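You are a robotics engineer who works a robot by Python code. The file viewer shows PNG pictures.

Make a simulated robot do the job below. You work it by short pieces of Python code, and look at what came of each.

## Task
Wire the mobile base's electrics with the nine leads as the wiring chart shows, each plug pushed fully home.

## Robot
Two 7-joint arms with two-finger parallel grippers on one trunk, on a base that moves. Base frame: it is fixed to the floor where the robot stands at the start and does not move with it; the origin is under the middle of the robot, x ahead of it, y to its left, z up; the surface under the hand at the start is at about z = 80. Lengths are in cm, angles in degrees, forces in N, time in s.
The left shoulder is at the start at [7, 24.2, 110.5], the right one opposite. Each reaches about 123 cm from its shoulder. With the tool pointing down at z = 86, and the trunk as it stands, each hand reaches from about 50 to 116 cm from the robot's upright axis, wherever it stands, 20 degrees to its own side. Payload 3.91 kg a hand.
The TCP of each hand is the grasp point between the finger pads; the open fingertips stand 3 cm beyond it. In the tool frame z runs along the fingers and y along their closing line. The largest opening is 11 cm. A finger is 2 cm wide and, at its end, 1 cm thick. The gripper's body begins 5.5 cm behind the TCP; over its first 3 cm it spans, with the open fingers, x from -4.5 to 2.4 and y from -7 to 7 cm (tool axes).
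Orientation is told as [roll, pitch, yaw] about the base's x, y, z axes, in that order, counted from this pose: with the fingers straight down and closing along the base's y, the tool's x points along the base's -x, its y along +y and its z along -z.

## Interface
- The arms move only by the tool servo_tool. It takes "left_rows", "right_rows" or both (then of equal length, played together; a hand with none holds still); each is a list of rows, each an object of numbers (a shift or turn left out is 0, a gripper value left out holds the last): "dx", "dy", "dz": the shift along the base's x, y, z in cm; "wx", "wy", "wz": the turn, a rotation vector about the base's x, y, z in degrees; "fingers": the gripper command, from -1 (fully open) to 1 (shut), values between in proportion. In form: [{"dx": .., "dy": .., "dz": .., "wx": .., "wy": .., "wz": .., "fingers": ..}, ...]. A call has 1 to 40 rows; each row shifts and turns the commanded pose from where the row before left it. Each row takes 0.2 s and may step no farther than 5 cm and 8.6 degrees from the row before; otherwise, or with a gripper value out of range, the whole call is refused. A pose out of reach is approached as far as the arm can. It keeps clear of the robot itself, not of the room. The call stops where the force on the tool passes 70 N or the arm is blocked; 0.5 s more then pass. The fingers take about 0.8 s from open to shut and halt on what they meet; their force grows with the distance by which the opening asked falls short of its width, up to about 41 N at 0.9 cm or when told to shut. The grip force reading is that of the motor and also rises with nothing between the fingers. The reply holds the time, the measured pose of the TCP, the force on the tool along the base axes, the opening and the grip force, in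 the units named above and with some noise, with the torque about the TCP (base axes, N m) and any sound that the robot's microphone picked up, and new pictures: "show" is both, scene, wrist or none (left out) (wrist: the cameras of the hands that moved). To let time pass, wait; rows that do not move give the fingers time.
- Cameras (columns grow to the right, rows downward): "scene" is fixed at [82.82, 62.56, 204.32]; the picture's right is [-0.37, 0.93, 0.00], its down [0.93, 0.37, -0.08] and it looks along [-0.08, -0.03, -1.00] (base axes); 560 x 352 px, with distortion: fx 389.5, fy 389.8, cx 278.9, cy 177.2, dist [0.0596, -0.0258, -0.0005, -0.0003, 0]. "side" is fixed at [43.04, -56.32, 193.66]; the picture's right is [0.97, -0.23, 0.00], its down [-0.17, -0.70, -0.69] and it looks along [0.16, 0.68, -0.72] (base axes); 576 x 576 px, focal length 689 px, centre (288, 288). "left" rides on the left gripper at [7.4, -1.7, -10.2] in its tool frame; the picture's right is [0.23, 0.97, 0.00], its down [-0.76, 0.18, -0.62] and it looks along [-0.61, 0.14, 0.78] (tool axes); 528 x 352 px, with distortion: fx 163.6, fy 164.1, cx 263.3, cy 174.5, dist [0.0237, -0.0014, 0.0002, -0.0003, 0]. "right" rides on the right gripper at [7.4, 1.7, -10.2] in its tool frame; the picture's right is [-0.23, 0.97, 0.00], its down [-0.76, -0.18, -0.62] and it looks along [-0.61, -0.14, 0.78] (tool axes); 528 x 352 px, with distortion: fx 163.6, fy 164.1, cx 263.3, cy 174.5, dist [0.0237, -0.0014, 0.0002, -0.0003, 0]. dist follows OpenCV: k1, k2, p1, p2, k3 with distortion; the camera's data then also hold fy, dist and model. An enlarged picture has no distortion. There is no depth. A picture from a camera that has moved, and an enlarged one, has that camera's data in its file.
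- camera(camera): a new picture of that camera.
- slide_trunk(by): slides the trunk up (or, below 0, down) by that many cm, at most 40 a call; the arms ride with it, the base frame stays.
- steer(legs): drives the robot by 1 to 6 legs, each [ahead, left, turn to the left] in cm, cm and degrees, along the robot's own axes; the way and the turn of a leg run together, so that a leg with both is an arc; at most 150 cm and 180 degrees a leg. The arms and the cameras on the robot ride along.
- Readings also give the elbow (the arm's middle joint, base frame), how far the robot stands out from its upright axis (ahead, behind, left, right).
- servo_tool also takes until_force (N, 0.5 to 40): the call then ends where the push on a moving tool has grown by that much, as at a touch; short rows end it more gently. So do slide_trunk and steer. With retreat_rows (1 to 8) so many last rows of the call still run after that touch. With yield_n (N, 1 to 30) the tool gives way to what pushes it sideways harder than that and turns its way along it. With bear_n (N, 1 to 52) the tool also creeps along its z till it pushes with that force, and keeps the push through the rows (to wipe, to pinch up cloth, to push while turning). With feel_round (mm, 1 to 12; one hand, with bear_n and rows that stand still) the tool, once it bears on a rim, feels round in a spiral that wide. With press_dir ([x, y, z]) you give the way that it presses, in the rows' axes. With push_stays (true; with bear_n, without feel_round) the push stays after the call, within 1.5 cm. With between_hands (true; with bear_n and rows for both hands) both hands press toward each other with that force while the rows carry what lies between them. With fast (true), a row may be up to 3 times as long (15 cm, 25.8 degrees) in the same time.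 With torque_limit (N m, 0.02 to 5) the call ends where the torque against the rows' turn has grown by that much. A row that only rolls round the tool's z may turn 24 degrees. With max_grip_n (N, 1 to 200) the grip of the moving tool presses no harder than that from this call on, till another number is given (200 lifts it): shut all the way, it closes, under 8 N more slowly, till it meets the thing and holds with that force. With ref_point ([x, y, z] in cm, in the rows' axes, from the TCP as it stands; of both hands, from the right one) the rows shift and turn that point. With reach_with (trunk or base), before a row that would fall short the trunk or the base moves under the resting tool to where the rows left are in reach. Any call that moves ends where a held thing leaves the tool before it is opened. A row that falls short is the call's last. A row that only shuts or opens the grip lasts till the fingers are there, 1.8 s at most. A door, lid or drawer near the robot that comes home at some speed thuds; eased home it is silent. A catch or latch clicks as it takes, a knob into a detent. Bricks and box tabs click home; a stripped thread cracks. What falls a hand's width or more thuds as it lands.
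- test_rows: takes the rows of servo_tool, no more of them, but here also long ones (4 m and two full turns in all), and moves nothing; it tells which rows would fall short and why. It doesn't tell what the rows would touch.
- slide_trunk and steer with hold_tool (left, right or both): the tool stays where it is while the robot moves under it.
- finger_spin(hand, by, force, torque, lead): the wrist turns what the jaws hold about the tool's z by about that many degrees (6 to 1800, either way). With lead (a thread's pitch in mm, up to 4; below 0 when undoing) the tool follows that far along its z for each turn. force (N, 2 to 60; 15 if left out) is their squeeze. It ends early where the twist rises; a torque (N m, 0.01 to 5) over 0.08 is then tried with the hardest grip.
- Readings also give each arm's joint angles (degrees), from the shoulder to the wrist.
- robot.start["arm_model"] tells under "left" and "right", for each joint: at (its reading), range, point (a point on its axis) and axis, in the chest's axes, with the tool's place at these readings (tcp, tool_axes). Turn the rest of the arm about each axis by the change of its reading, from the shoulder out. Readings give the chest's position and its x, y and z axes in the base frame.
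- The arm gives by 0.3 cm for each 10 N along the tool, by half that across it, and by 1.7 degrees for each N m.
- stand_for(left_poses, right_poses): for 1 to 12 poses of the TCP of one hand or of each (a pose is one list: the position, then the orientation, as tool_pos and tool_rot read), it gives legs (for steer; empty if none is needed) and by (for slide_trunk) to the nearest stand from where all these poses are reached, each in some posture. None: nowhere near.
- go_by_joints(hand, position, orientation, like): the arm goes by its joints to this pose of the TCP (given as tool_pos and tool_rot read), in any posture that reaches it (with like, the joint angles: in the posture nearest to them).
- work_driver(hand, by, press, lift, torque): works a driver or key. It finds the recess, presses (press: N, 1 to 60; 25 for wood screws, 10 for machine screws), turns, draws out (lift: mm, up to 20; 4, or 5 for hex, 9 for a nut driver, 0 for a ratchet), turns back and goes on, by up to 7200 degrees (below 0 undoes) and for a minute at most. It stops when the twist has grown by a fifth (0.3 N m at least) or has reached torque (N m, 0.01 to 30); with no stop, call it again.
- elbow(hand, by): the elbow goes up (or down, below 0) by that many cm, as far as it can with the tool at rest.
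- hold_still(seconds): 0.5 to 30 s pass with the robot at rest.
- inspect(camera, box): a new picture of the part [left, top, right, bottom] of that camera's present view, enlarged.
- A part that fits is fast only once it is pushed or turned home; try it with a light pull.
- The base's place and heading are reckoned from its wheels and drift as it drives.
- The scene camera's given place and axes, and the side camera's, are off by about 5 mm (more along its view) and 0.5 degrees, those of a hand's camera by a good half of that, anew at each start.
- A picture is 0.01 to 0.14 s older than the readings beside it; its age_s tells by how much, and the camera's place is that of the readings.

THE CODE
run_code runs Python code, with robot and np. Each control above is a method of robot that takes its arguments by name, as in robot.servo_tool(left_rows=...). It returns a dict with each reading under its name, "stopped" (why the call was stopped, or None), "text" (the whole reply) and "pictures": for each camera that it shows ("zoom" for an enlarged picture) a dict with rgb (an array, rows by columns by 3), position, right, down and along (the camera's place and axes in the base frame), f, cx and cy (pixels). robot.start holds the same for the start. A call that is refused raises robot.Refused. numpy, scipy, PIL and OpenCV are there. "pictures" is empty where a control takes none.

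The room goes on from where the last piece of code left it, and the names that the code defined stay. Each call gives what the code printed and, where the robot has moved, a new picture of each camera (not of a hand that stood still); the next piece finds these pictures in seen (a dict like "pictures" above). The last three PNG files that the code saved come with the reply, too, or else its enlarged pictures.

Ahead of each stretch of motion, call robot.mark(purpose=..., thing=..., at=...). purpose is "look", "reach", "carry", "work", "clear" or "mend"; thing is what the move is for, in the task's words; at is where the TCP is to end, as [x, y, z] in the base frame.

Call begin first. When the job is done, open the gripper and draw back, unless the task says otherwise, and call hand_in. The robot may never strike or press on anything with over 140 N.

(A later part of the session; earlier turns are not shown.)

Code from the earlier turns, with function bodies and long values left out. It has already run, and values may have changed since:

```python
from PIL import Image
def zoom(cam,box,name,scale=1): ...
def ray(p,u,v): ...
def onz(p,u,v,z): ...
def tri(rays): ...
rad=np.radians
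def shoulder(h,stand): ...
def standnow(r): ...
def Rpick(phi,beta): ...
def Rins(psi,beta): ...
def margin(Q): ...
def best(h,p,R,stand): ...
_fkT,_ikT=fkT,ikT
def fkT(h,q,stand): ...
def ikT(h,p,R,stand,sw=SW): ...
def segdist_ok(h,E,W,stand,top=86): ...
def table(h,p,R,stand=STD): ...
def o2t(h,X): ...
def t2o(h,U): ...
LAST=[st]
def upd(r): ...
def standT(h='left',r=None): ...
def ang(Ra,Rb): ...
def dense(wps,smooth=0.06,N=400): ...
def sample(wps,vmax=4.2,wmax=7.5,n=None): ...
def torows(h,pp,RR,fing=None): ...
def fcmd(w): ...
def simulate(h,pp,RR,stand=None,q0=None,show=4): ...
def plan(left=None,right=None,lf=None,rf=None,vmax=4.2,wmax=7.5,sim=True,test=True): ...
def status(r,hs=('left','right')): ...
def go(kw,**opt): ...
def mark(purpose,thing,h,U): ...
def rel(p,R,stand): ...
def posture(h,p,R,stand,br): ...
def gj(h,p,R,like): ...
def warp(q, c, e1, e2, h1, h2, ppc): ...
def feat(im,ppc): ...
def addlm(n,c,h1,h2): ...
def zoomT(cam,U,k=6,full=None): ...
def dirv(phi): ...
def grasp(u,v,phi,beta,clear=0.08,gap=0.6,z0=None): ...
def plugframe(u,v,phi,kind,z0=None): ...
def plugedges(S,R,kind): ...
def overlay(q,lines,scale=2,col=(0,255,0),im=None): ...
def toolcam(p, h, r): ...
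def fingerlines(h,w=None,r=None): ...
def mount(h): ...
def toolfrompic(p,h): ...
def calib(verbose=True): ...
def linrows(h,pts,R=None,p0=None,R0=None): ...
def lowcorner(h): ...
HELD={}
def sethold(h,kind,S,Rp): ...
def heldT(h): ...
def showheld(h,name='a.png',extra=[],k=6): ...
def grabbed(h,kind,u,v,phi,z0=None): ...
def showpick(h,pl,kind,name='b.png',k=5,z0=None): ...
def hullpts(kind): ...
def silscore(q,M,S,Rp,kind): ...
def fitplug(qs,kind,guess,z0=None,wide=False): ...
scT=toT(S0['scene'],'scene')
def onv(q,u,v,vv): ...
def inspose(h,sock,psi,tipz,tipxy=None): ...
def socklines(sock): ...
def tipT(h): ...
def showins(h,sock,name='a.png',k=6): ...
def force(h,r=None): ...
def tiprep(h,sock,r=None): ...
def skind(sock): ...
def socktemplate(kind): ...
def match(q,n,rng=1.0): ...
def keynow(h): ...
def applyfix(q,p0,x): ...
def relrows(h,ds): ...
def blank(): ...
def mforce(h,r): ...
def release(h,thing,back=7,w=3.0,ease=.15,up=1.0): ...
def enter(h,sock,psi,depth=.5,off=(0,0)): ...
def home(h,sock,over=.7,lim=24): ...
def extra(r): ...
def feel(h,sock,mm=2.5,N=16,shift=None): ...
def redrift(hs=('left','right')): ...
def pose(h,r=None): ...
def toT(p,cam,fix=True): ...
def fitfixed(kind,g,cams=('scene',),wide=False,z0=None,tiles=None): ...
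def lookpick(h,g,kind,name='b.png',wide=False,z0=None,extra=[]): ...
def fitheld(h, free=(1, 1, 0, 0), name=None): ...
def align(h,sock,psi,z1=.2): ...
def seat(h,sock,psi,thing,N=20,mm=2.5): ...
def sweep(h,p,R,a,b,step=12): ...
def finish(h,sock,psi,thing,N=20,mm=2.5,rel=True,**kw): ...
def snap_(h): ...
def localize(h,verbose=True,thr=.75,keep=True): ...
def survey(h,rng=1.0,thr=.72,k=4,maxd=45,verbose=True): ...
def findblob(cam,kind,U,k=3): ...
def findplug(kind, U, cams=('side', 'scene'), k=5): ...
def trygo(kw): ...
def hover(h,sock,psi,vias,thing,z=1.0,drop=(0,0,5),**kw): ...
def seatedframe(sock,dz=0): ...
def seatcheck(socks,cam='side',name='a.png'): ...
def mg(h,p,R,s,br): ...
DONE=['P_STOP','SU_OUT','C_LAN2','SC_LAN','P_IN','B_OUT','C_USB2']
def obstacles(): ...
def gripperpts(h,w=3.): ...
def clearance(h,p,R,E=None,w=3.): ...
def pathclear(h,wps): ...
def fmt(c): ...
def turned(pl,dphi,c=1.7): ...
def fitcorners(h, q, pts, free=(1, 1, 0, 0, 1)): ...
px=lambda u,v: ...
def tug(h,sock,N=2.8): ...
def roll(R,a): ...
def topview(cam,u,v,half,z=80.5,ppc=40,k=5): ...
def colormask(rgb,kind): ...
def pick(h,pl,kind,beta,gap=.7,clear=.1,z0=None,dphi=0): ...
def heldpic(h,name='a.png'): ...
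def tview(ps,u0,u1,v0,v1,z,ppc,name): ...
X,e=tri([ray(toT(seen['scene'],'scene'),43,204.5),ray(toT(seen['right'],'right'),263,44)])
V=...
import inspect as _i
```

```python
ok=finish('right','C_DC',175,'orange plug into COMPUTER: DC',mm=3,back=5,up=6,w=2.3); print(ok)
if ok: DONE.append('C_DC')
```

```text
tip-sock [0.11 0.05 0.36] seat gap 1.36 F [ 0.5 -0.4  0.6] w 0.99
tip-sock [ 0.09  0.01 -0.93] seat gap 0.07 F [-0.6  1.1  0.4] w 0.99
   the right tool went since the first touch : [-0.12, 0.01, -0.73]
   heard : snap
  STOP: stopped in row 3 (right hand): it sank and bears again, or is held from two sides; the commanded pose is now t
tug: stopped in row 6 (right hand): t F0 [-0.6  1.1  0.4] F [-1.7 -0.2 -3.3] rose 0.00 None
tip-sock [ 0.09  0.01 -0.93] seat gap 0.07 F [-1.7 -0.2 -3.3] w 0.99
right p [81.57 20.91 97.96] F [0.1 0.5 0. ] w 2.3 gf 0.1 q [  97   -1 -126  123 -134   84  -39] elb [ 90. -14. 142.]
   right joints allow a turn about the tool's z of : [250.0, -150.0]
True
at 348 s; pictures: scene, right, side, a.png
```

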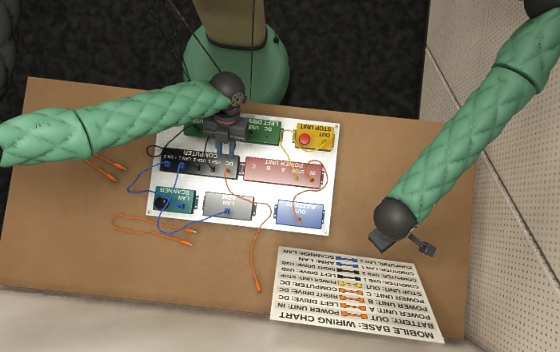

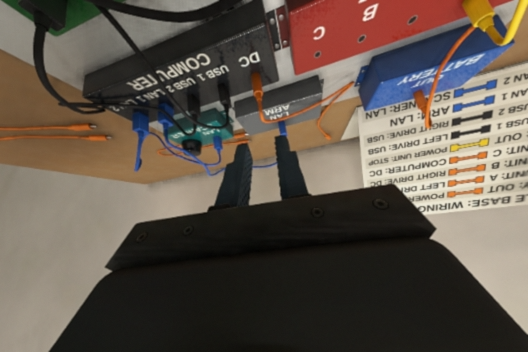

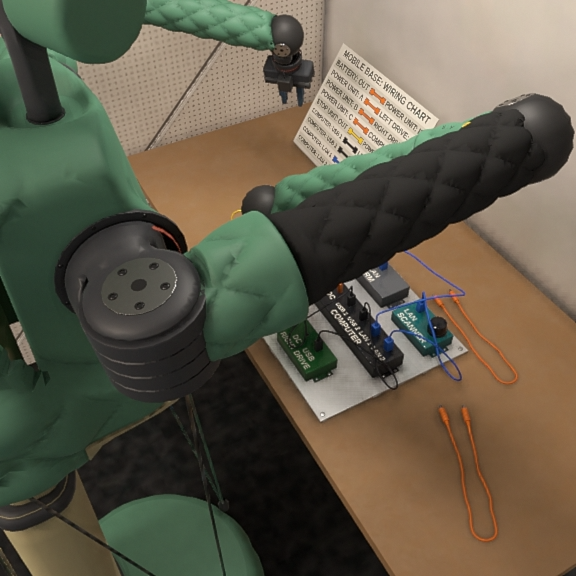

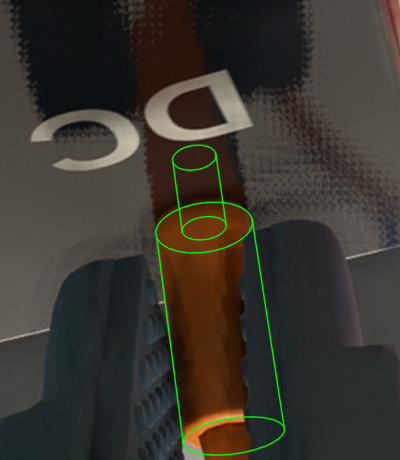

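```python
U=onz(scT,258,286,80.6); print(U)
plA=findplug('o',U,cams=('scene',))
a=topview('scene',108,30,17,ppc=20,k=3); Image.fromarray(a).save('a.png')
for be in (35,45,55):
  for dp in (0,-15,15):
    p,R=grasp(*turned(plA,dp),be,gap=.65)
    q,E,m=posture('left',p,R,standT(),0)
    print(be,dp,p.round(1),q.round(),E.round(),round(m),fmt(clearance('left',p,R,E,3.)))
print(robot.test_rows(left_rows=[{'dz':0}])['text'][:100]); print(LAST[0]['left_joints'] if 'left_joints' in LAST[0] else LAST[0].keys())
```

```text
[120.79138148  33.23769858  80.6       ]
found (121.95, 33.69, 22.5)
35 0 [119.   32.5  83.1] [ 64.  38. -94.  83.  33. -62. -92.] [ 76.  61. 118.] 53 body-chart 1.0, cam-chart 2.0, finger-chart 4.7, stalk-chart 5.2
35 -15 [118.9  32.8  83.1] [  58.   40.  -85.   84.   32.  -55. -110.] [ 73.  63. 115.] 60 body-chart 0.1, cam-chart 1.5, ring-chart 3.5, finger-chart 3.8
35 15 [119.2  32.1  83.1] [  68.   34. -100.   80.   37.  -70.  -77.] [ 79.  58. 120.] 45 body-chart 2.2, cam-chart 2.5, finger-chart 5.7, stalk-chart 6.2
45 0 [118.7  32.4  82.9] [ 62.  38. -95.  85.  19. -64. -83.] [ 76.  61. 117.] 51 body-chart 1.4, cam-chart 3.4, lump-table 4.7, finger-chart 4.9
45 -15 [118.6  32.8  82.9] [  42.   38.  -64.   87.   14.  -56. -114.] [ 67.  62. 106.] 57 body-chart 0.1, cam-chart 2.3, finger-chart 3.8, ring-chart 4.2
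45 15 [119.   32.   82.9] [  68.   33. -103.   82.   26.  -73.  -69.] [ 80.  58. 120.] 42 body-chart 2.9, cam-chart 4.5, lump-table 4.7, body-table 5.1
55 0 [118.5  32.3  82.6] [  32.   30.  -50.   86.   -9.  -65. -105.] [64. 56. 98.] 50 body-chart 1.6, forearm-P_STOP 1.8, forearm-ARM_LAN 2.8, lump-table 2.9
55 -15 [118.4  32.8  82.6] [  33.   35.  -53.   88.   -2.  -52. -114.] [ 63.  60. 100.] 56 body-chart 0.1, forearm-P_STOP 2.0, forearm-P_IN 2.7, forearm-B 2.8
55 15 [118.8  31.8  82.6] [  69.   31. -108.   81.   18.  -77.  -62.] [ 81.  56. 120.] 38 lump-table 2.9, forearm-ARM_LAN 3.3, body-chart 3.6, ball-ARM_LAN 3.8
every row is in reach
dict_keys(['stopped', 'text', 'clock', 'left_tool_pos', 'left_tool_rot', 'left_force', 'left_ft_torque', 'left_gripper_width', 'left_gripper_force', 'left_joint angles', 'left_elbow', 'right_tool_pos', 'right_tool_rot', 'right_force', 'right_ft_torque', 'right_gripper_width', 'right_gripper_force', 'right_joint angles', 'right_elbow', "right joints allow a turn about the tool's z of", 'trunk travel left (down, up)', 'robot x, y, heading', 'stands out', 'chest position', 'chest axes', 'pictures'])
at 348 s; pictures: scene, side, b.png, a.png
```

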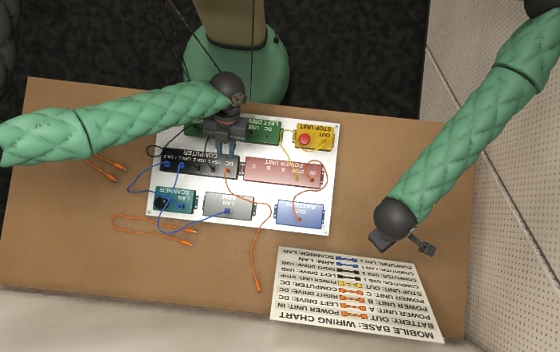

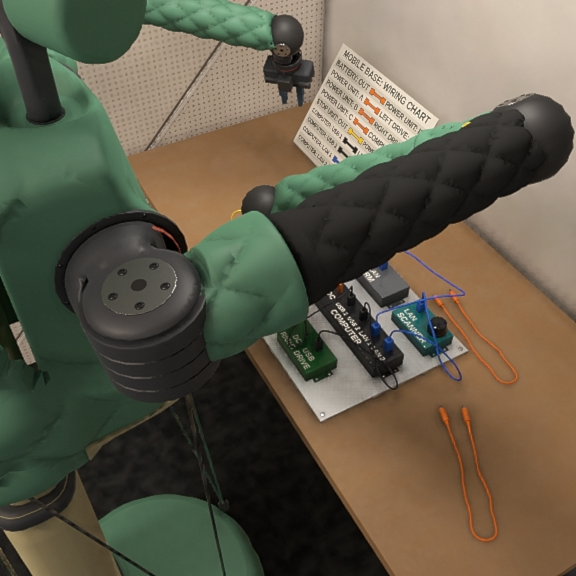

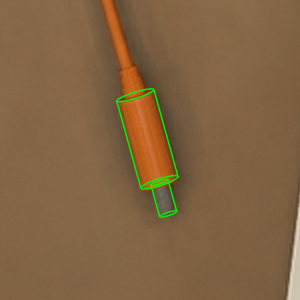

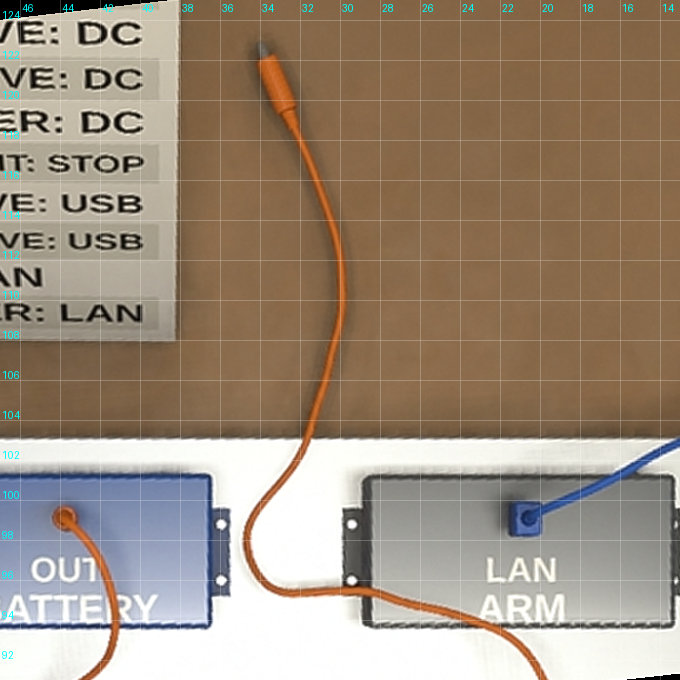

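```python
plB1=fitfixed('o',(88.8+1.4*np.cos(rad(64)),-14.7+1.4*np.sin(rad(64)),64),cams=('side','scene')) if 'cams' in _i.signature(fitfixed).parameters else None
print(plB1)
for be in (40,45,50):
  for dp in (12,18,24):
    p,R=grasp(*turned(plA,dp),be,gap=.65)
    q,E,m=posture('left',p,R,standT(),0)
    print(be,dp,p.round(1),q.round(),E.round(),round(m),fmt(clearance('left',p,R,E,2.6)), '| pre',fmt(clearance('left',p+[0,0,3.5],R,E,2.6)[:2]))
print(LAST[0]['left_joint angles'],LAST[0]['right_joint angles'])
a=topview('side',88,-22,14,ppc=22,k=3); Image.fromarray(a).save('a.png')
```

```text
(89.26, -13.46, 71.2)
40 12 [119.   32.1  83. ] [  67.   35. -100.   82.   30.  -70.  -76.] [ 79.  59. 119.] 45 body-chart 2.2, cam-chart 3.3, lump-table 5.5, body-table 5.7 | pre body-chart 2.6, cam-chart 4.0
40 18 [119.1  32.   83. ] [  69.   33. -103.   80.   33.  -72.  -70.] [ 80.  57. 120.] 43 body-chart 2.8, cam-chart 3.6, lump-table 5.5, body-table 5.7 | pre body-chart 3.3, cam-chart 4.3
40 24 [119.2  31.8  83. ] [  71.   31. -105.   78.   36.  -75.  -65.] [ 81.  56. 121.] 40 body-chart 3.5, cam-chart 3.9, lump-table 5.5, body-table 5.7 | pre body-chart 4.1, cam-chart 4.5
45 12 [118.9  32.   82.9] [  68.   34. -103.   82.   25.  -71.  -71.] [ 79.  58. 120.] 44 body-chart 2.5, cam-chart 4.3, lump-table 4.7, body-table 5.1 | pre body-chart 3.1, cam-chart 5.1
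45 18 [119.   31.9  82.9] [  70.   32. -105.   81.   29.  -74.  -66.] [ 80.  57. 121.] 41 body-chart 3.3, cam-chart 4.7, lump-table 4.7, body-table 5.1 | pre body-chart 3.8, cam-chart 5.4
45 24 [119.2  31.7  82.9] [  71.   30. -108.   79.   32.  -77.  -62.] [ 82.  55. 121.] 38 body-chart 4.0, lump-table 4.7, cam-chart 5.0, body-table 5.1 | pre body-chart 4.6, cam-chart 5.7
50 12 [118.8  32.   82.8] [  67.   34. -103.   83.   19.  -73.  -68.] [ 79.  58. 119.] 42 body-chart 2.9, lump-table 3.8, body-table 4.5, forearm-ARM_LAN 4.9 | pre body-chart 3.5, finger-chart 5.4
50 18 [118.9  31.8  82.8] [  70.   31. -108.   81.   24.  -76.  -63.] [ 81.  56. 121.] 39 body-chart 3.7, lump-table 3.8, body-table 4.5, forearm-ARM_LAN 5.1 | pre body-chart 4.3, finger-chart 5.8
50 24 [119.1  31.7  82.8] [  72.   29. -110.   79.   29.  -79.  -58.] [ 82.  54. 121.] 36 lump-table 3.8, body-chart 4.5, body-table 4.5, forearm-ARM_LAN 5.6 | pre body-chart 5.0, finger-chart 6.0
[80.3, 78.1, -94.5, 108.7, 62.8, -73.4, -98.0] [96.7, -0.7, -126.3, 122.9, -133.5, 84.3, -38.7]
at 348 s; pictures: a.png
```

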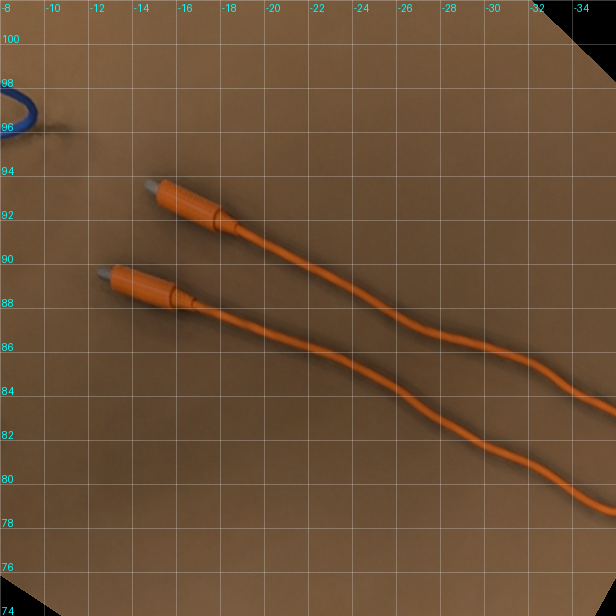

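```python
plB1=fitfixed('o',(89.3,-13.3,68),cams=('side',)); plB2=fitfixed('o',(93.3,-15.4,62),cams=('side',)); print(plB1,plB2)
for pl in (plB1,plB2):
    p,R=grasp(*pl,55,gap=.65); q,E,m=posture('right',p,R,standT(),1); print(p.round(1),q.round(),E.round(),round(m),fmt(clearance('right',p,R,E,3.)))
pL,RL=grasp(*turned(plA,18),45,gap=.65)
# insertion postures for the left hand at P_C
H0=dict(HELD)
HELD['left']={'kind':'o','S':RL.T@(plugframe(*turned(plA,18),'o')[0]-pL),'R':RL.T@plugframe(*turned(plA,18),'o')[1]}
for psi in (90,105,120,135,150,165):
    p,R=inspose('left','P_C',psi,-1); q,E,m=posture('left',p,R,standT(),0); print(psi,p.round(1),q.round(),E.round(),round(m),fmt(clearance('left',p,R,E,2.4)))
HELD.pop('left')
pR,RR_=grasp(*plB1,55,gap=.65)
wl=[((103,45,106),Rpick(42,35)),((113,29,96),RL),(pL+[0,0,3.5],RL)]
wr=[((82,8,103),Rpick(140,-5)),((84,-12,98),Rpick(90,35)),(pR+[0,0,3.5],RR_)]
pathclear('left',wl); pathclear('right',wr)
kw=plan(left=wl,right=wr,lf=fcmd(2.8),rf=fcmd(3.0))
blank()
```

```text
(89.25, -13.46, 71.3) (93.09, -15.59, 64.4)
[ 88.1 -16.9  82.6] [  62.   63. -109.  109.  -35.   10.  -94.] [ 60. -64. 124.] 35 lump-table 2.9, body-table 3.8, ring-table 5.6, ball-table 8.5
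[ 91.5 -18.9  82.6] [  62.   63. -108.  107.  -29.    7.  -95.] [ 60. -64. 124.] 37 lump-table 2.9, body-table 3.8, ring-table 5.6, ball-table 8.5
90 [86.7 30.1 87.8] [  1.  35. -13. 113.  76. -83. -64.] [41. 62. 93.] 31 cam-P_IN 0.6, cam-P_STOP 0.7, finger-P 2.8, cam-P 3.4
105 [86.1 30.  87.8] [ -5.  21.  -0. 117.  62. -88. -58.] [35. 50. 87.] 27 finger-P 2.8, cam-P_STOP 3.4, cam-button 3.5, cam-P 3.5
120 [85.5 29.7 87.8] [ -8.   3.  10. 122.  46. -93. -58.] [32. 35. 84.] 22 cam-button 1.4, finger-P 2.8, cam-SU 3.4, body-P_STOP 3.9
135 [85.1 29.4 87.8] [-12.   5.   7. 125.  39. -81. -44.] [28. 36. 84.] 19 cam-button 2.3, finger-P 2.8, body-LD_USB 3.6, cam-SU 3.8
150 [84.7 28.9 87.8] [-15.   3.   4. 128.  27. -74. -29.] [26. 35. 85.] 16 finger-P 2.8, body-LD_USB 2.9, cam-LD 3.9, finger-C 4.6
165 [84.5 28.3 87.8] [-17.   5.  -2. 130.  12. -68. -10.] [24. 36. 85.] 14 finger-P 2.8, cam-LD_USB 3.0, body-LD_USB 3.6, cam-LD 3.9
path clearance 3.8 body-chart at row 16/16
path clearance 6.4 lump-table at row 21/21
  left 0 [ 81  77 -96 106  64 -72 -99] elb [ 52  83 135] m37 
  left 4 [  84   72 -100  113   54  -76  -87] elb [ 56  81 135] m30 
  left 8 [  85   61 -103  116   45  -83  -75] elb [ 65  76 134] m27 
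  left 12 [  82   48 -104  111   38  -88  -67] elb [ 75  69 132] m26 
  left 16 [  77   37 -104   98   33  -86  -65] elb [ 80  61 127] m29 
  left 20 [  71   34 -103   85   29  -77  -68] elb [ 80  58 122] m37 
  left 21 [  71   34 -103   84   29  -77  -68] elb [ 80  58 122] m38 
  right 0 [  96    0 -126  121 -134   84  -41] elb [ 90 -14 141] m21 
  right 4 [  96   12 -119  124 -118   79  -39] elb [ 90 -25 141] m19 
  right 8 [  91   29 -111  126 -102   74  -38] elb [ 85 -41 138] m18 
  right 12 [  87   48 -110  128  -96   60  -34] elb [ 75 -55 135] m16 
  right 16 [  77   64 -106  126  -91   40  -36] elb [ 62 -64 131] m18 
  right 20 [ 57  66 -99 114 -66  16 -63] elb [ 57 -65 124] m29 
  right 21 [ 55  66 -97 113 -60  14 -70] elb [ 57 -65 123] m31 
rows 21
test: every row is in reach
at 348 s; pictures: scene, side, z.png
```

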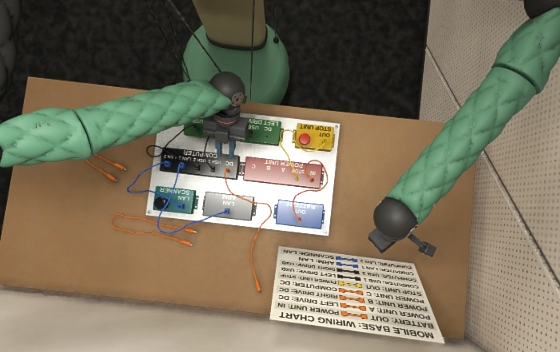

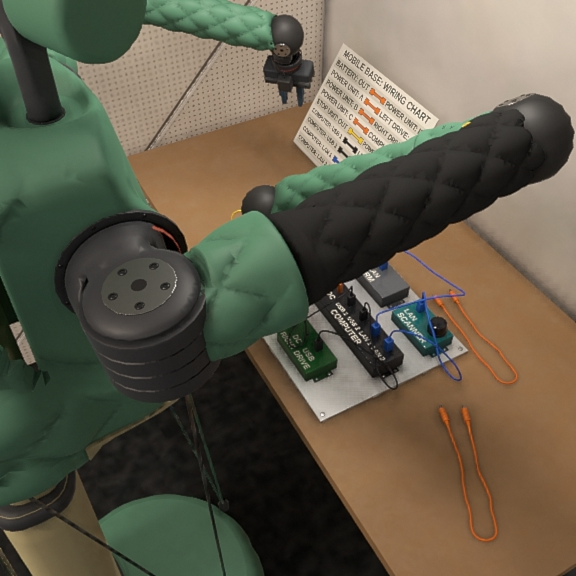

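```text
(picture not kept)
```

```python
DP=18; pL,RL=grasp(*turned(plA,DP),55,gap=.65); q0,E,m=posture('left',pL,RL,standT(),0); print(q0.round(),E.round(),fmt(clearance('left',pL,RL,E,2.8)))
def fakehold(h,pl,p,R):
    S,Rp=plugframe(*pl,'o'); HELD[h]={'kind':'o','S':R.T@(S-p),'R':R.T@Rp}
fakehold('left',turned(plA,DP),pL,RL); print(HELD['left'])
for psi in (120,135,150,165):
    p,R=inspose('left','P_C',psi,-1); print(psi,p.round(1),table('left',p,R,standT())); print('   ',fmt(clearance('left',p,R,None,2.4)))
p,R=inspose('left','P_C',150,1)
w=[(pL,RL),(pL+[-2,-1,8],RL),(np.array([108,30,104.]),Rpick(80,25)),(np.array([94,29,104.]),Rpick(125,-15)),(p+[0,0,6],R),(p,R)]
pp,RR=sample(w); simulate('left',pp,RR,q0=np.array([70,31,-108,81,20,-78,-60.]),show=3)
HELD.pop('left'); blank()
```

```text
[  69.   30. -109.   80.   19.  -79.  -60.] [ 81.  55. 120.] lump-table 2.9, forearm-ARM_LAN 3.4, body-table 3.8, body-chart 4.0
{'kind': 'o', 'S': array([4.56763603e-01, 9.17393088e-15, 4.17388170e+00]), 'R': array([[ 8.19152044e-01,  1.68198913e-17,  5.73576436e-01],
       [-5.55111512e-17,  1.00000000e+00,  2.49596274e-17],
       [-5.73576436e-01, -2.65514916e-17,  8.19152044e-01]])}
120 [85.7 29.5 88. ]  | m 21 sw  16 [8..124 n30] [ -6  13   2 123  42 -93 -47] | m 21 sw  16 [8..124 n23] [  -6   13    2  123 -138   93  133]
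    finger-P 3.1, cam-button 4.1, body-P_STOP 5.1, body-LD_USB 6.0
135 [85.3 29.2 88. ]  | m 18 sw   8 [8..119 n29] [ -9   6   4 126  31 -90 -39] | m 18 sw  20 [8..112 n19] [  -9   16   -2  126 -145   84  150]
    finger-P 3.1, body-LD_USB 4.4, cam-button 4.8, body-P_STOP 4.9
150 [84.9 28.8 88. ]  | m 16 sw   8 [8..119 n29] [-11   6   0 128  21 -85 -23] | m 12 sw  59 [8..96 n16] [   3   49  -34  128 -151   63 -158]
    finger-P 3.1, body-LD_USB 4.2, finger-C 4.8, finger-C_DC 5.5
165 [84.7 28.3 88. ]  | m 14 sw   8 [8..119 n29] [-12   7  -4 129  10 -81  -6] | m  1 sw  64 [] [  10   52  -45  129 -162   68 -134]
    finger-P 3.1, finger-C 4.1, cam-LD_USB 4.2, finger-C_DC 4.9
  left 0 [  69   30 -109   80   19  -79  -60] elb [ 81  55 120] m36 
  left 3 [  76   34 -109   91   23  -85  -61] elb [ 81  58 125] m30 
  left 6 [  79   37 -101   98   40  -95  -56] elb [ 80  61 128] m19 
  left 9 [  83   39 -100   99   61  -97  -44] elb [ 80  62 132] m17 
  left 12 [ 83  43 -97 102  75 -94 -29] elb [ 78  65 132] m20 
  left 15 [ 78  50 -91 109  79 -85 -14] elb [ 73  70 130] m29 
  left 18 [ 74  58 -89 119  76 -71   5] elb [ 67  75 129] m24 
  left 21 [ 65  65 -87 131  55 -60  31] elb [ 60  78 127] m13 
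  left 24 [ 48  65 -84 132  28 -53  51] elb [ 56  79 121] m11 
  left 26 [ 45  64 -84 130  25 -52  51] elb [ 55  78 119] m14
at 348 s; pictures: z.png
```

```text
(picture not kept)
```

```python
wl=[((104,45,107),Rpick(42,38)),((114,29,96),RL),(pL+[0,0,3.5],RL)]
wr=[((82,8,103),Rpick(140,-5)),((84,-12,98),Rpick(90,35)),(pR+[0,0,3.5],RR_)]
pathclear('left',wl)
kw=plan(left=wl,right=wr,lf=fcmd(2.8),rf=fcmd(3.0),sim=False,test=False)
mark('reach','second plug of the orange lead for POWER UNIT: C','left',pL+[0,0,3.5])
r=trygo(kw)
plA2=lookpick('left',plA,'o','b.png')
```

```text
path clearance 4.6 body-chart at row 16/16
rows 21
left p [118.87  31.63  86.19] F [-0.3 -0.7 -0.2] w 2.77 gf 0.1 q [  70   34 -104   86   18  -83  -63] elb [ 80.  58. 120.]
right p [ 88.1  -17.22  86.2 ] F [-0.1 -0.2 -0.4] w 2.98 gf 0.1 q [  57   67 -100  114  -60   13  -70] elb [ 57. -66. 124.]
   left joints allow a turn about the tool's z of : [130.0, -300.0]
   right joints allow a turn about the tool's z of : [350.0, -110.0]
plug (122.04, 33.72, 21.7) was (121.95, 33.69, 22.5)
at 354 s; pictures: scene, right, left, side, b.png
```

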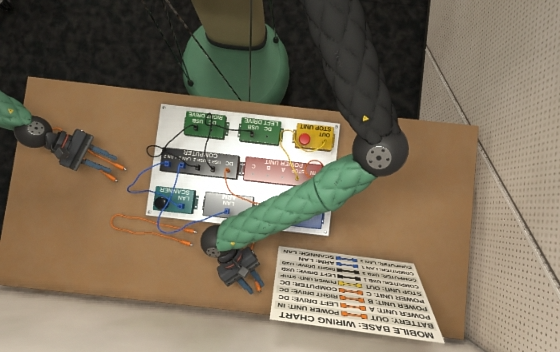

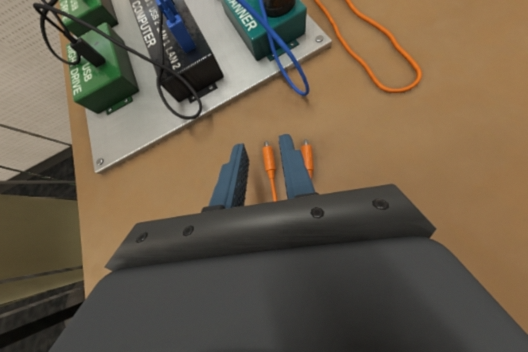

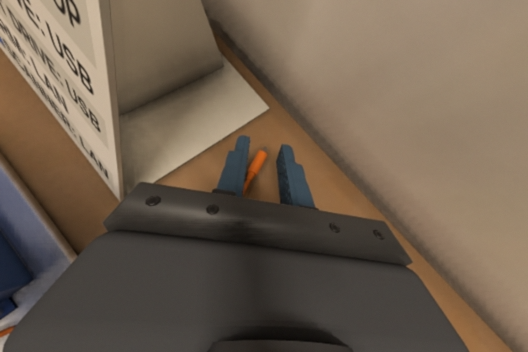

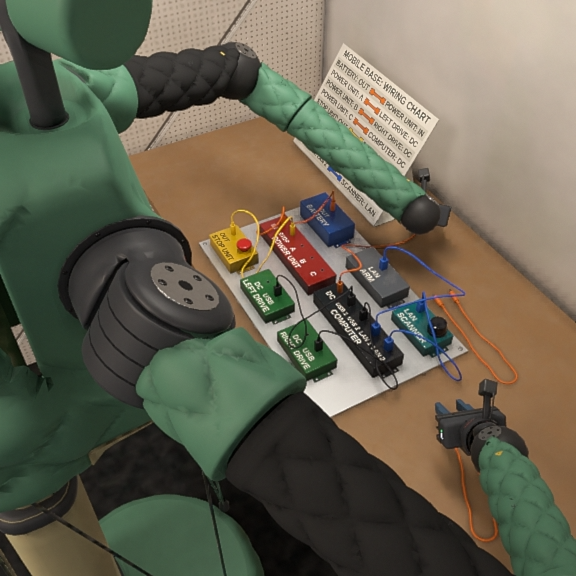

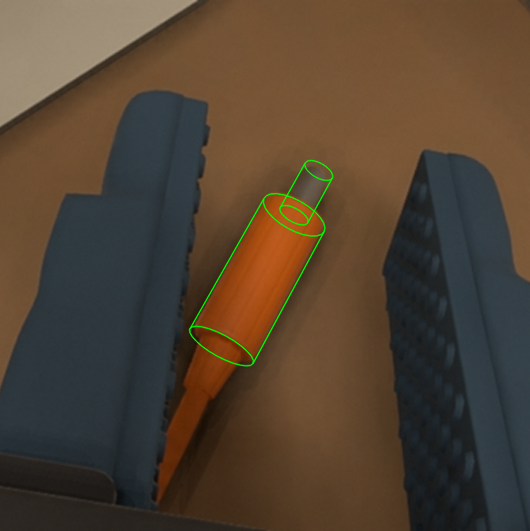

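```python
mark('reach','second plug of the orange lead for POWER UNIT: C','left',pL)
ok=pick('left',plA2,'o',55,gap=.65,dphi=18); print(ok)
if ok: fitheld('left'); heldpic('left')
```

```text
pre [-0.11  0.16  0.24] [ 0.2  0.9 -0.2] plug moved [-0.29  0.12] 0.5
left p [118.82  31.78  82.63] F [-0.1 -0.1  1.2] w 1.02 gf 41.0 q [  67   33 -105   83   16  -80  -62] elb [ 80.  57. 119.]
   left joints allow a turn about the tool's z of : [130.0, -300.0]
err [ 0.16 -0.14 -0.01] corner [120.26  32.98  80.08]
True
held fit [ 0.381 -0.048  0.     0.   ]
at 356 s; pictures: scene, left, side, a.png
```

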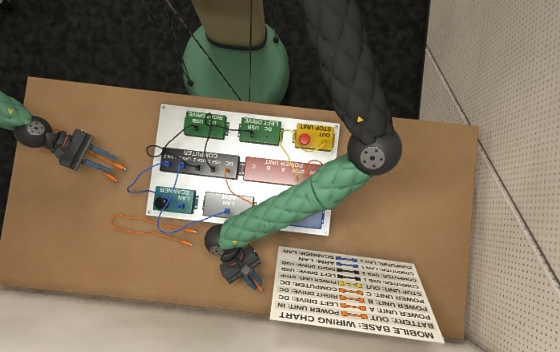

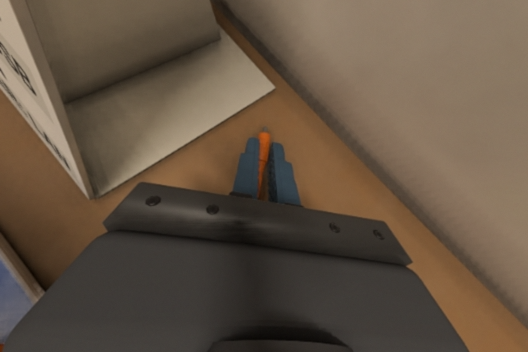

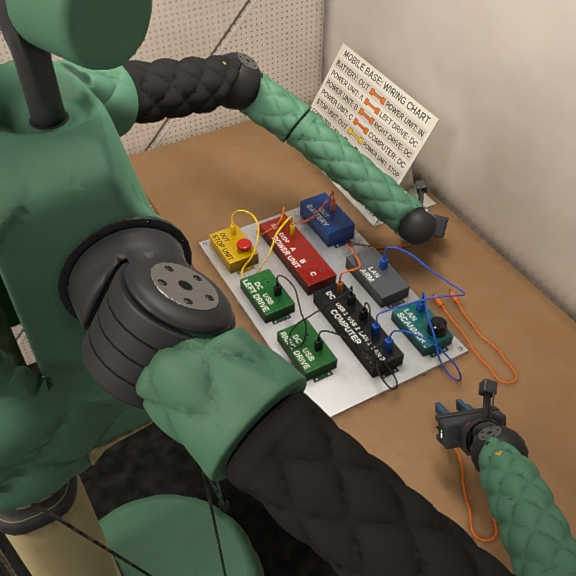

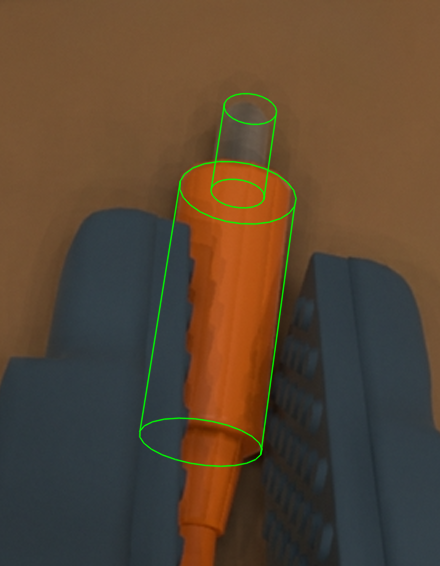

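```python
p0,R0=pose('left')
vias=[(p0+[-2,-1.5,8],R0),(np.array([108,28,102.]),Rpick(80,25)),(np.array([94,28,102.]),Rpick(125,-15))]
p,R=inspose('left','P_C',148,1); pathclear('left',vias+[(p+[0,0,6],R),(p,R)])
ok=hover('left','P_C',148,vias,'orange plug into POWER UNIT: C',drop=(0,0,6),sim=False); print(ok)
```

```text
path clearance 4.5 body-chart at row 1/25
rows 25
left p [84.97 28.95 90.27] F [ 0.8  0.6 -0.3] w 1.01 gf 41.1 q [ 27  63 -63 131  28 -55  40] elb [ 50.  78. 114.]
   left joints allow a turn about the tool's z of : [260.0, -210.0]
loc left [-0.11 -0.08 -0.04  0.05 -0.11 -0.17] B_OUT.t:0.5 C_DC.t:0.3 C_LAN1.t:0.2 C_USB1.t:0.2 C_USB2.t:0.1 P_A.t:0.5 P_B.t:0.6 P_C.t:0.9 SC_LAN.t:0.4 P_A:1.8 P_B:1.2 P_C:0.5
tip-sock [-0.14  0.01  1.  ] seat gap 2.00 F [ 0.8  0.6 -0.3] w 1.01
True
at 362 s; pictures: scene, left, side, c.png
```

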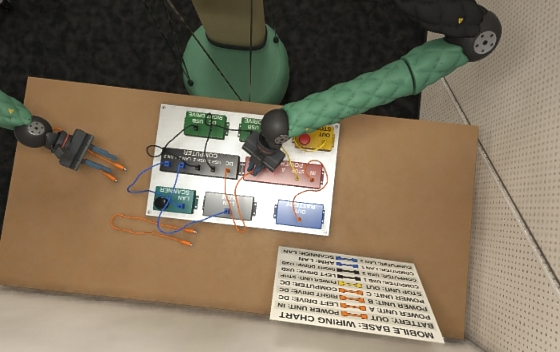

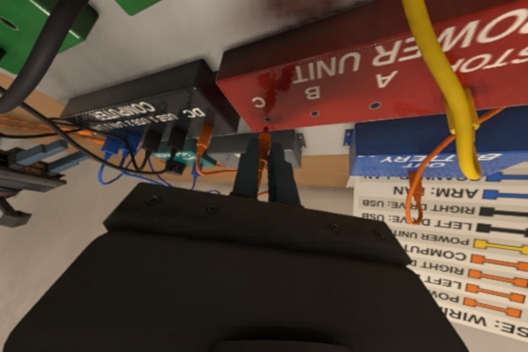

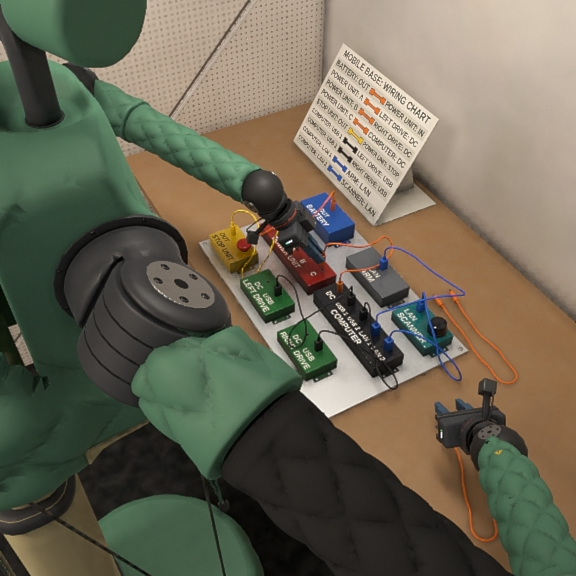

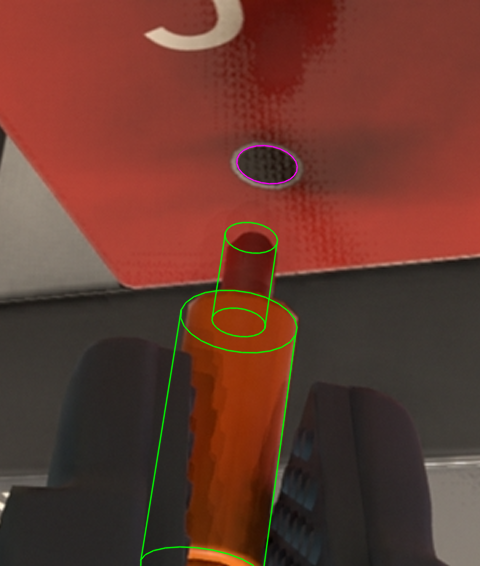

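```python
ok=finish('left','P_C',148,'orange plug into POWER UNIT: C',mm=3,back=4.5,up=6,w=2.3); print(ok)
if ok: DONE.append('P_C')
```

```text
tip-sock [-0.03  0.02  0.29] seat gap 1.29 F [-0.4  0.9 -0.4] w 1.01
tip-sock [ 0.02 -0.1  -0.88] seat gap 0.12 F [-2.7  0.5 -0.4] w 1.01
   the left tool went since the first touch : [-0.21, 0.02, -0.77]
   heard : snap
  STOP: stopped in row 3 (left hand): it sank and bears again, or is held from two sides; the commanded pose is now th
tug: stopped in row 3 (left hand): th F0 [-2.7  0.5 -0.4] F [-0.  -0.8 -0.5] rose -0.00 None
tip-sock [ 0.02 -0.1  -0.89] seat gap 0.11 F [-0.  -0.8 -0.5] w 1.01
left p [82.5  30.56 97.73] F [-0.6  0.6  0.3] w 2.3 gf 0.1 q [ 27  69 -59 139  30 -54  42] elb [ 48.  81. 119.]
   left joints allow a turn about the tool's z of : [230.0, -210.0]
True
at 370 s; pictures: scene, left, side, a.png
```

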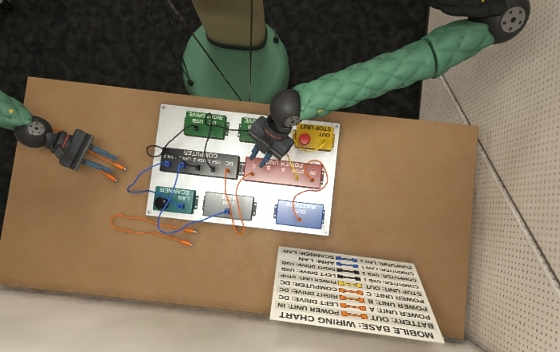

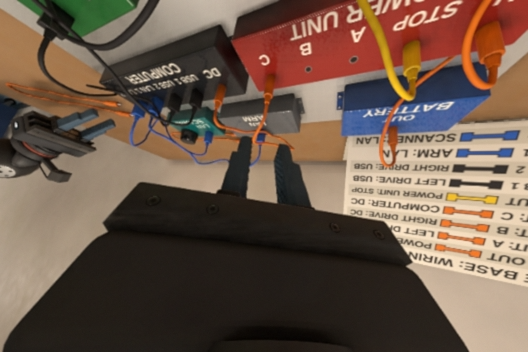

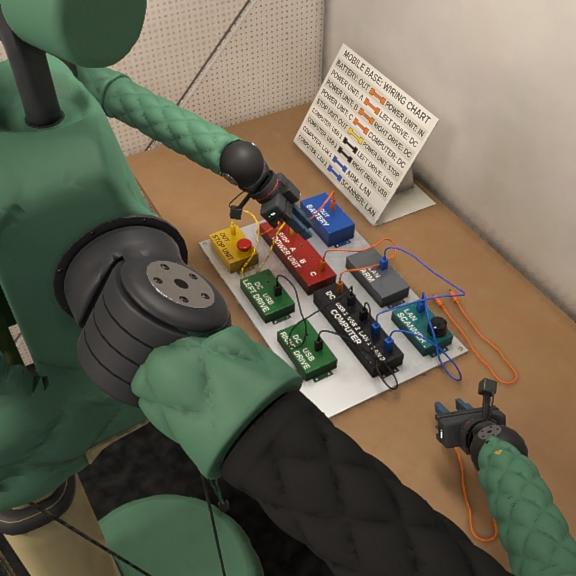

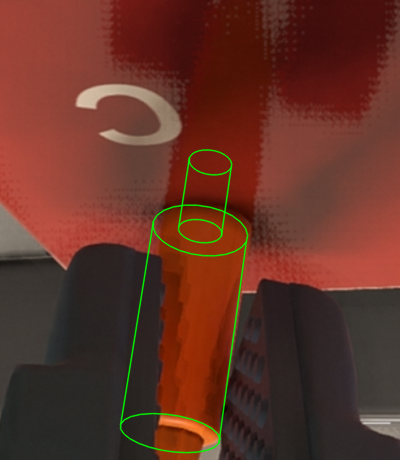

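```python
a=topview('scene',82,20,20,z=86,ppc=20,k=3); Image.fromarray(a).save('a.png')
zoom('side',[225,225,425,425],'c.png',1.4)
plB=lookpick('right',plB1,'o','b.png')
```

```text
plug (89.3, -13.39, 71.4) was (89.25, -13.46, 71.3)
at 370 s; pictures: a.png, c.png, b.png
```

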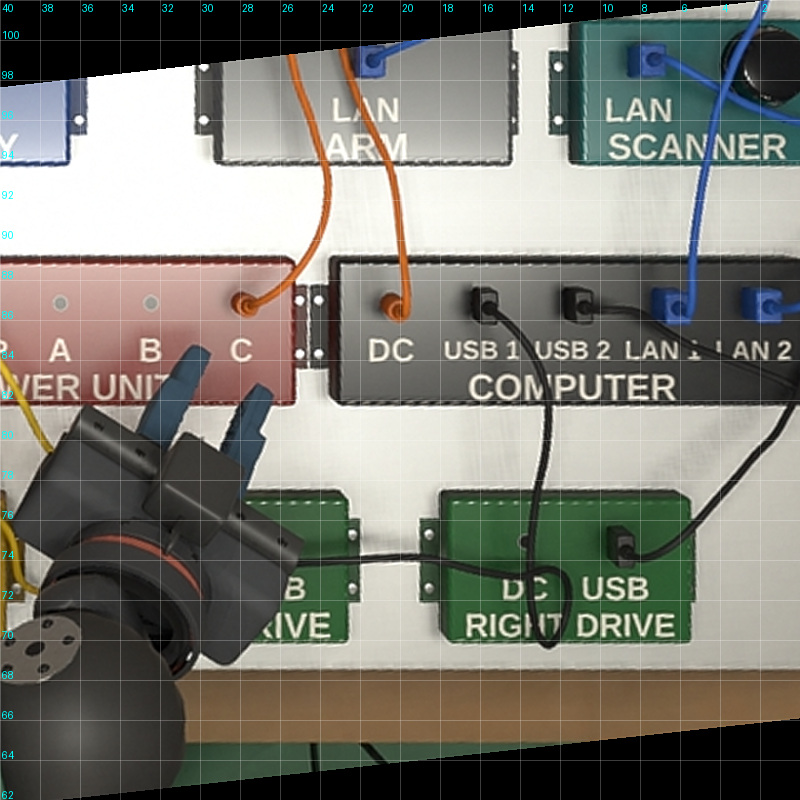

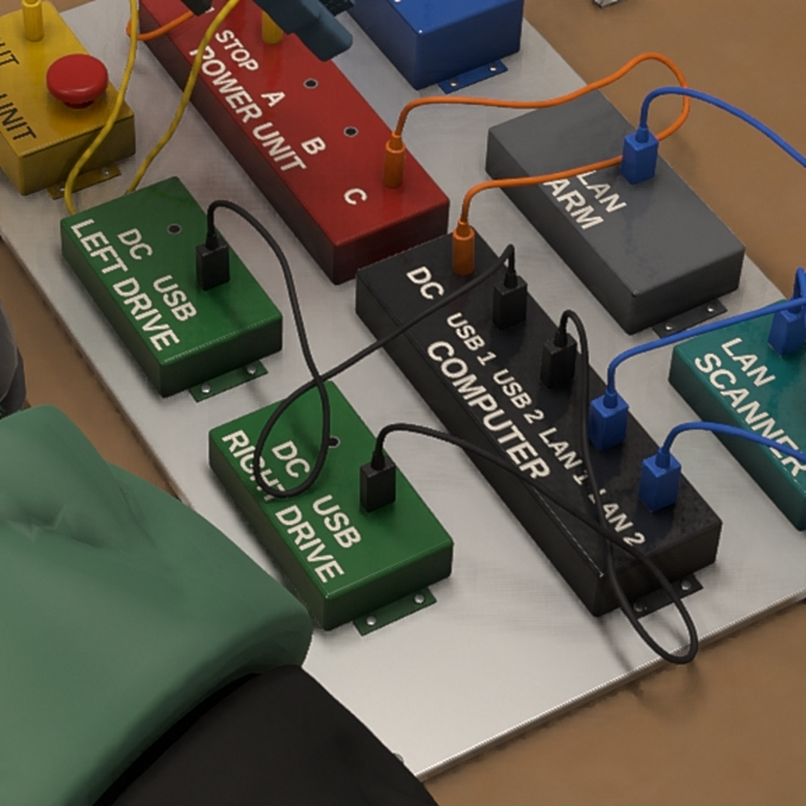

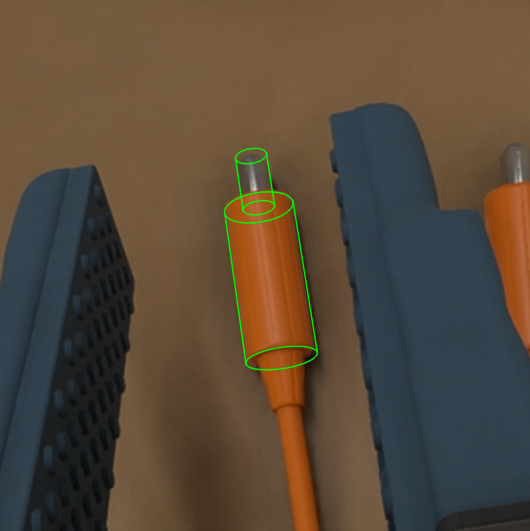

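```python
Hs={'kind':'o','S':np.array([.48,0,4.2]),'R':np.array([[.8192,0,.5736],[0,1,0],[-.5736,0,.8192]])}
D0=list(DONE)
for sock,extra in (('RD_DC',['P_B']),('LD_DC',['P_A','P_B','RD_DC'])):
    DONE[:]=D0+extra
    for h,br,ps in (('left',0,(0,20,40,60,75,90,110,130)),('right',1,(180,210,240,270,300))):
        HELD[h]=dict(Hs)
        for psi in ps:
            p,R=inspose(h,sock,psi,-1); print(sock,h,psi,table(h,p,R,standT()).split('|')[1+br],'\n      ',fmt(clearance(h,p,R,None,2.4)))
        HELD.pop(h)
DONE[:]=D0+['P_B']
HELD['right']=dict(Hs)
for s in ('P_A','P_B'):
  DONE[:]=D0+(['P_B'] if s=='P_A' else [])
  for psi in (175,190,205):
    p,R=inspose('right',s,psi,-1); print(s,psi,table('right',p,R,standT()).split('|')[2],'\n      ',fmt(clearance('right',p,R,None,2.4)))
HELD.pop('right'); DONE[:]=D0; blank()
```

```text
Traceback (most recent call last):
  File "code119", line 8, in <module>
    p,R=inspose(h,sock,psi,-1); print(sock,h,psi,table(h,p,R,standT()).split('|')[1+br],'\n      ',fmt(clearance(h,p,R,None,2.4)))
                                                 ~~~~~^^^^^^^^^^^^^^^^
  File "code14", line 3, in table
    r=ikT(h,p,R,stand)
  File "code13", line 5, in ikT
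    r=_ikT(h,p,R,stand,sw)
  File "code12", line 32, in ikT
    Rw=np.einsum('nji,jk->nik',Rs@Ry(-q4),B.T@R@D0)
                                          ~~~~~^~~
numpy._core._exceptions._UFuncNoLoopError: ufunc 'matmul' did not contain a loop with signature matching types (dtype('float64'), dtype('<U7')) -> None
at 370 s; pictures: none, as the robot has not moved
```

```python
DONE[:]=[s for s in D0]; HELD.clear(); print(DONE)
import linecache,re
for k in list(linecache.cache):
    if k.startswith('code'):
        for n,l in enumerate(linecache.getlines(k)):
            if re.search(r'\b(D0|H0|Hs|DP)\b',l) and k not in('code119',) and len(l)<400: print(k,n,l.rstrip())
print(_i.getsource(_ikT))
```

```text
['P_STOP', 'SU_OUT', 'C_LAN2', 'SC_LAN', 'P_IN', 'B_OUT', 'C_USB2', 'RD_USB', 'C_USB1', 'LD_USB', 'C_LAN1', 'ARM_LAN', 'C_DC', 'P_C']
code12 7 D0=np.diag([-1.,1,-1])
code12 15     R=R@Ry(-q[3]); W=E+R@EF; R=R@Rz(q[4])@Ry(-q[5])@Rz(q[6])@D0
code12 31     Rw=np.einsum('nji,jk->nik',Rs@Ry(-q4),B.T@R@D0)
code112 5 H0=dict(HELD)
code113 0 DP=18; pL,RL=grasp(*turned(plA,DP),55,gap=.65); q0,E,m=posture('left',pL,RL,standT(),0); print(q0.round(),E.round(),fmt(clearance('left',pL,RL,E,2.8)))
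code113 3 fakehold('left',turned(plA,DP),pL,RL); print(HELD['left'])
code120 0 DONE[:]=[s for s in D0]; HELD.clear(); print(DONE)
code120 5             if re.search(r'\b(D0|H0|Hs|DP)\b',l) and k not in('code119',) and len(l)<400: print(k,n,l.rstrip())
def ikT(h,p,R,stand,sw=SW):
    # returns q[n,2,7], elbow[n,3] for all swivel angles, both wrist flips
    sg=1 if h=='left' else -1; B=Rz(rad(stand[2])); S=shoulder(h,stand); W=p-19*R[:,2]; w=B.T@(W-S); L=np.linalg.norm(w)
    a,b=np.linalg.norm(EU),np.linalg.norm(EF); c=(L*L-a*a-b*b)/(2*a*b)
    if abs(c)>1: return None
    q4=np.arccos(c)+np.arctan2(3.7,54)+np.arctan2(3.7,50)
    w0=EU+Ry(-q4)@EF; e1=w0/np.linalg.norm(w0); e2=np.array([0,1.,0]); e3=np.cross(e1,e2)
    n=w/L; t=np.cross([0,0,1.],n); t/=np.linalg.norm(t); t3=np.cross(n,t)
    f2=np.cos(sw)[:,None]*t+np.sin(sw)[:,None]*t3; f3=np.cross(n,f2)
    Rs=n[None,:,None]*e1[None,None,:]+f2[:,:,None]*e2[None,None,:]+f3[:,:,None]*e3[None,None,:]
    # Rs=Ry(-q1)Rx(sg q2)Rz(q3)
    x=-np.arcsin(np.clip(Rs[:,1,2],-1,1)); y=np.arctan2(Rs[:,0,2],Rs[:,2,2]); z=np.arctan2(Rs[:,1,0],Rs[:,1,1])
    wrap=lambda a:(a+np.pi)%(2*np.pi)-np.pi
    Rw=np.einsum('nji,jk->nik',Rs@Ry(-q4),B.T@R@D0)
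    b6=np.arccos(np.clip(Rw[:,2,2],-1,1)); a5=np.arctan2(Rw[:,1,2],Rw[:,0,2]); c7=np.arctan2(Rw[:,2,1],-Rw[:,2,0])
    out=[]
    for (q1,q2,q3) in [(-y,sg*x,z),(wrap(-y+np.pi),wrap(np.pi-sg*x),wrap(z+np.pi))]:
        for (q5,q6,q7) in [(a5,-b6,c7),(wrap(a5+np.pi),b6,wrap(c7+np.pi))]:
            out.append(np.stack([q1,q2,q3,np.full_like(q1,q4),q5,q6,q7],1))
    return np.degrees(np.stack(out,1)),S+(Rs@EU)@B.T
at 370 s; pictures: none, as the robot has not moved
```

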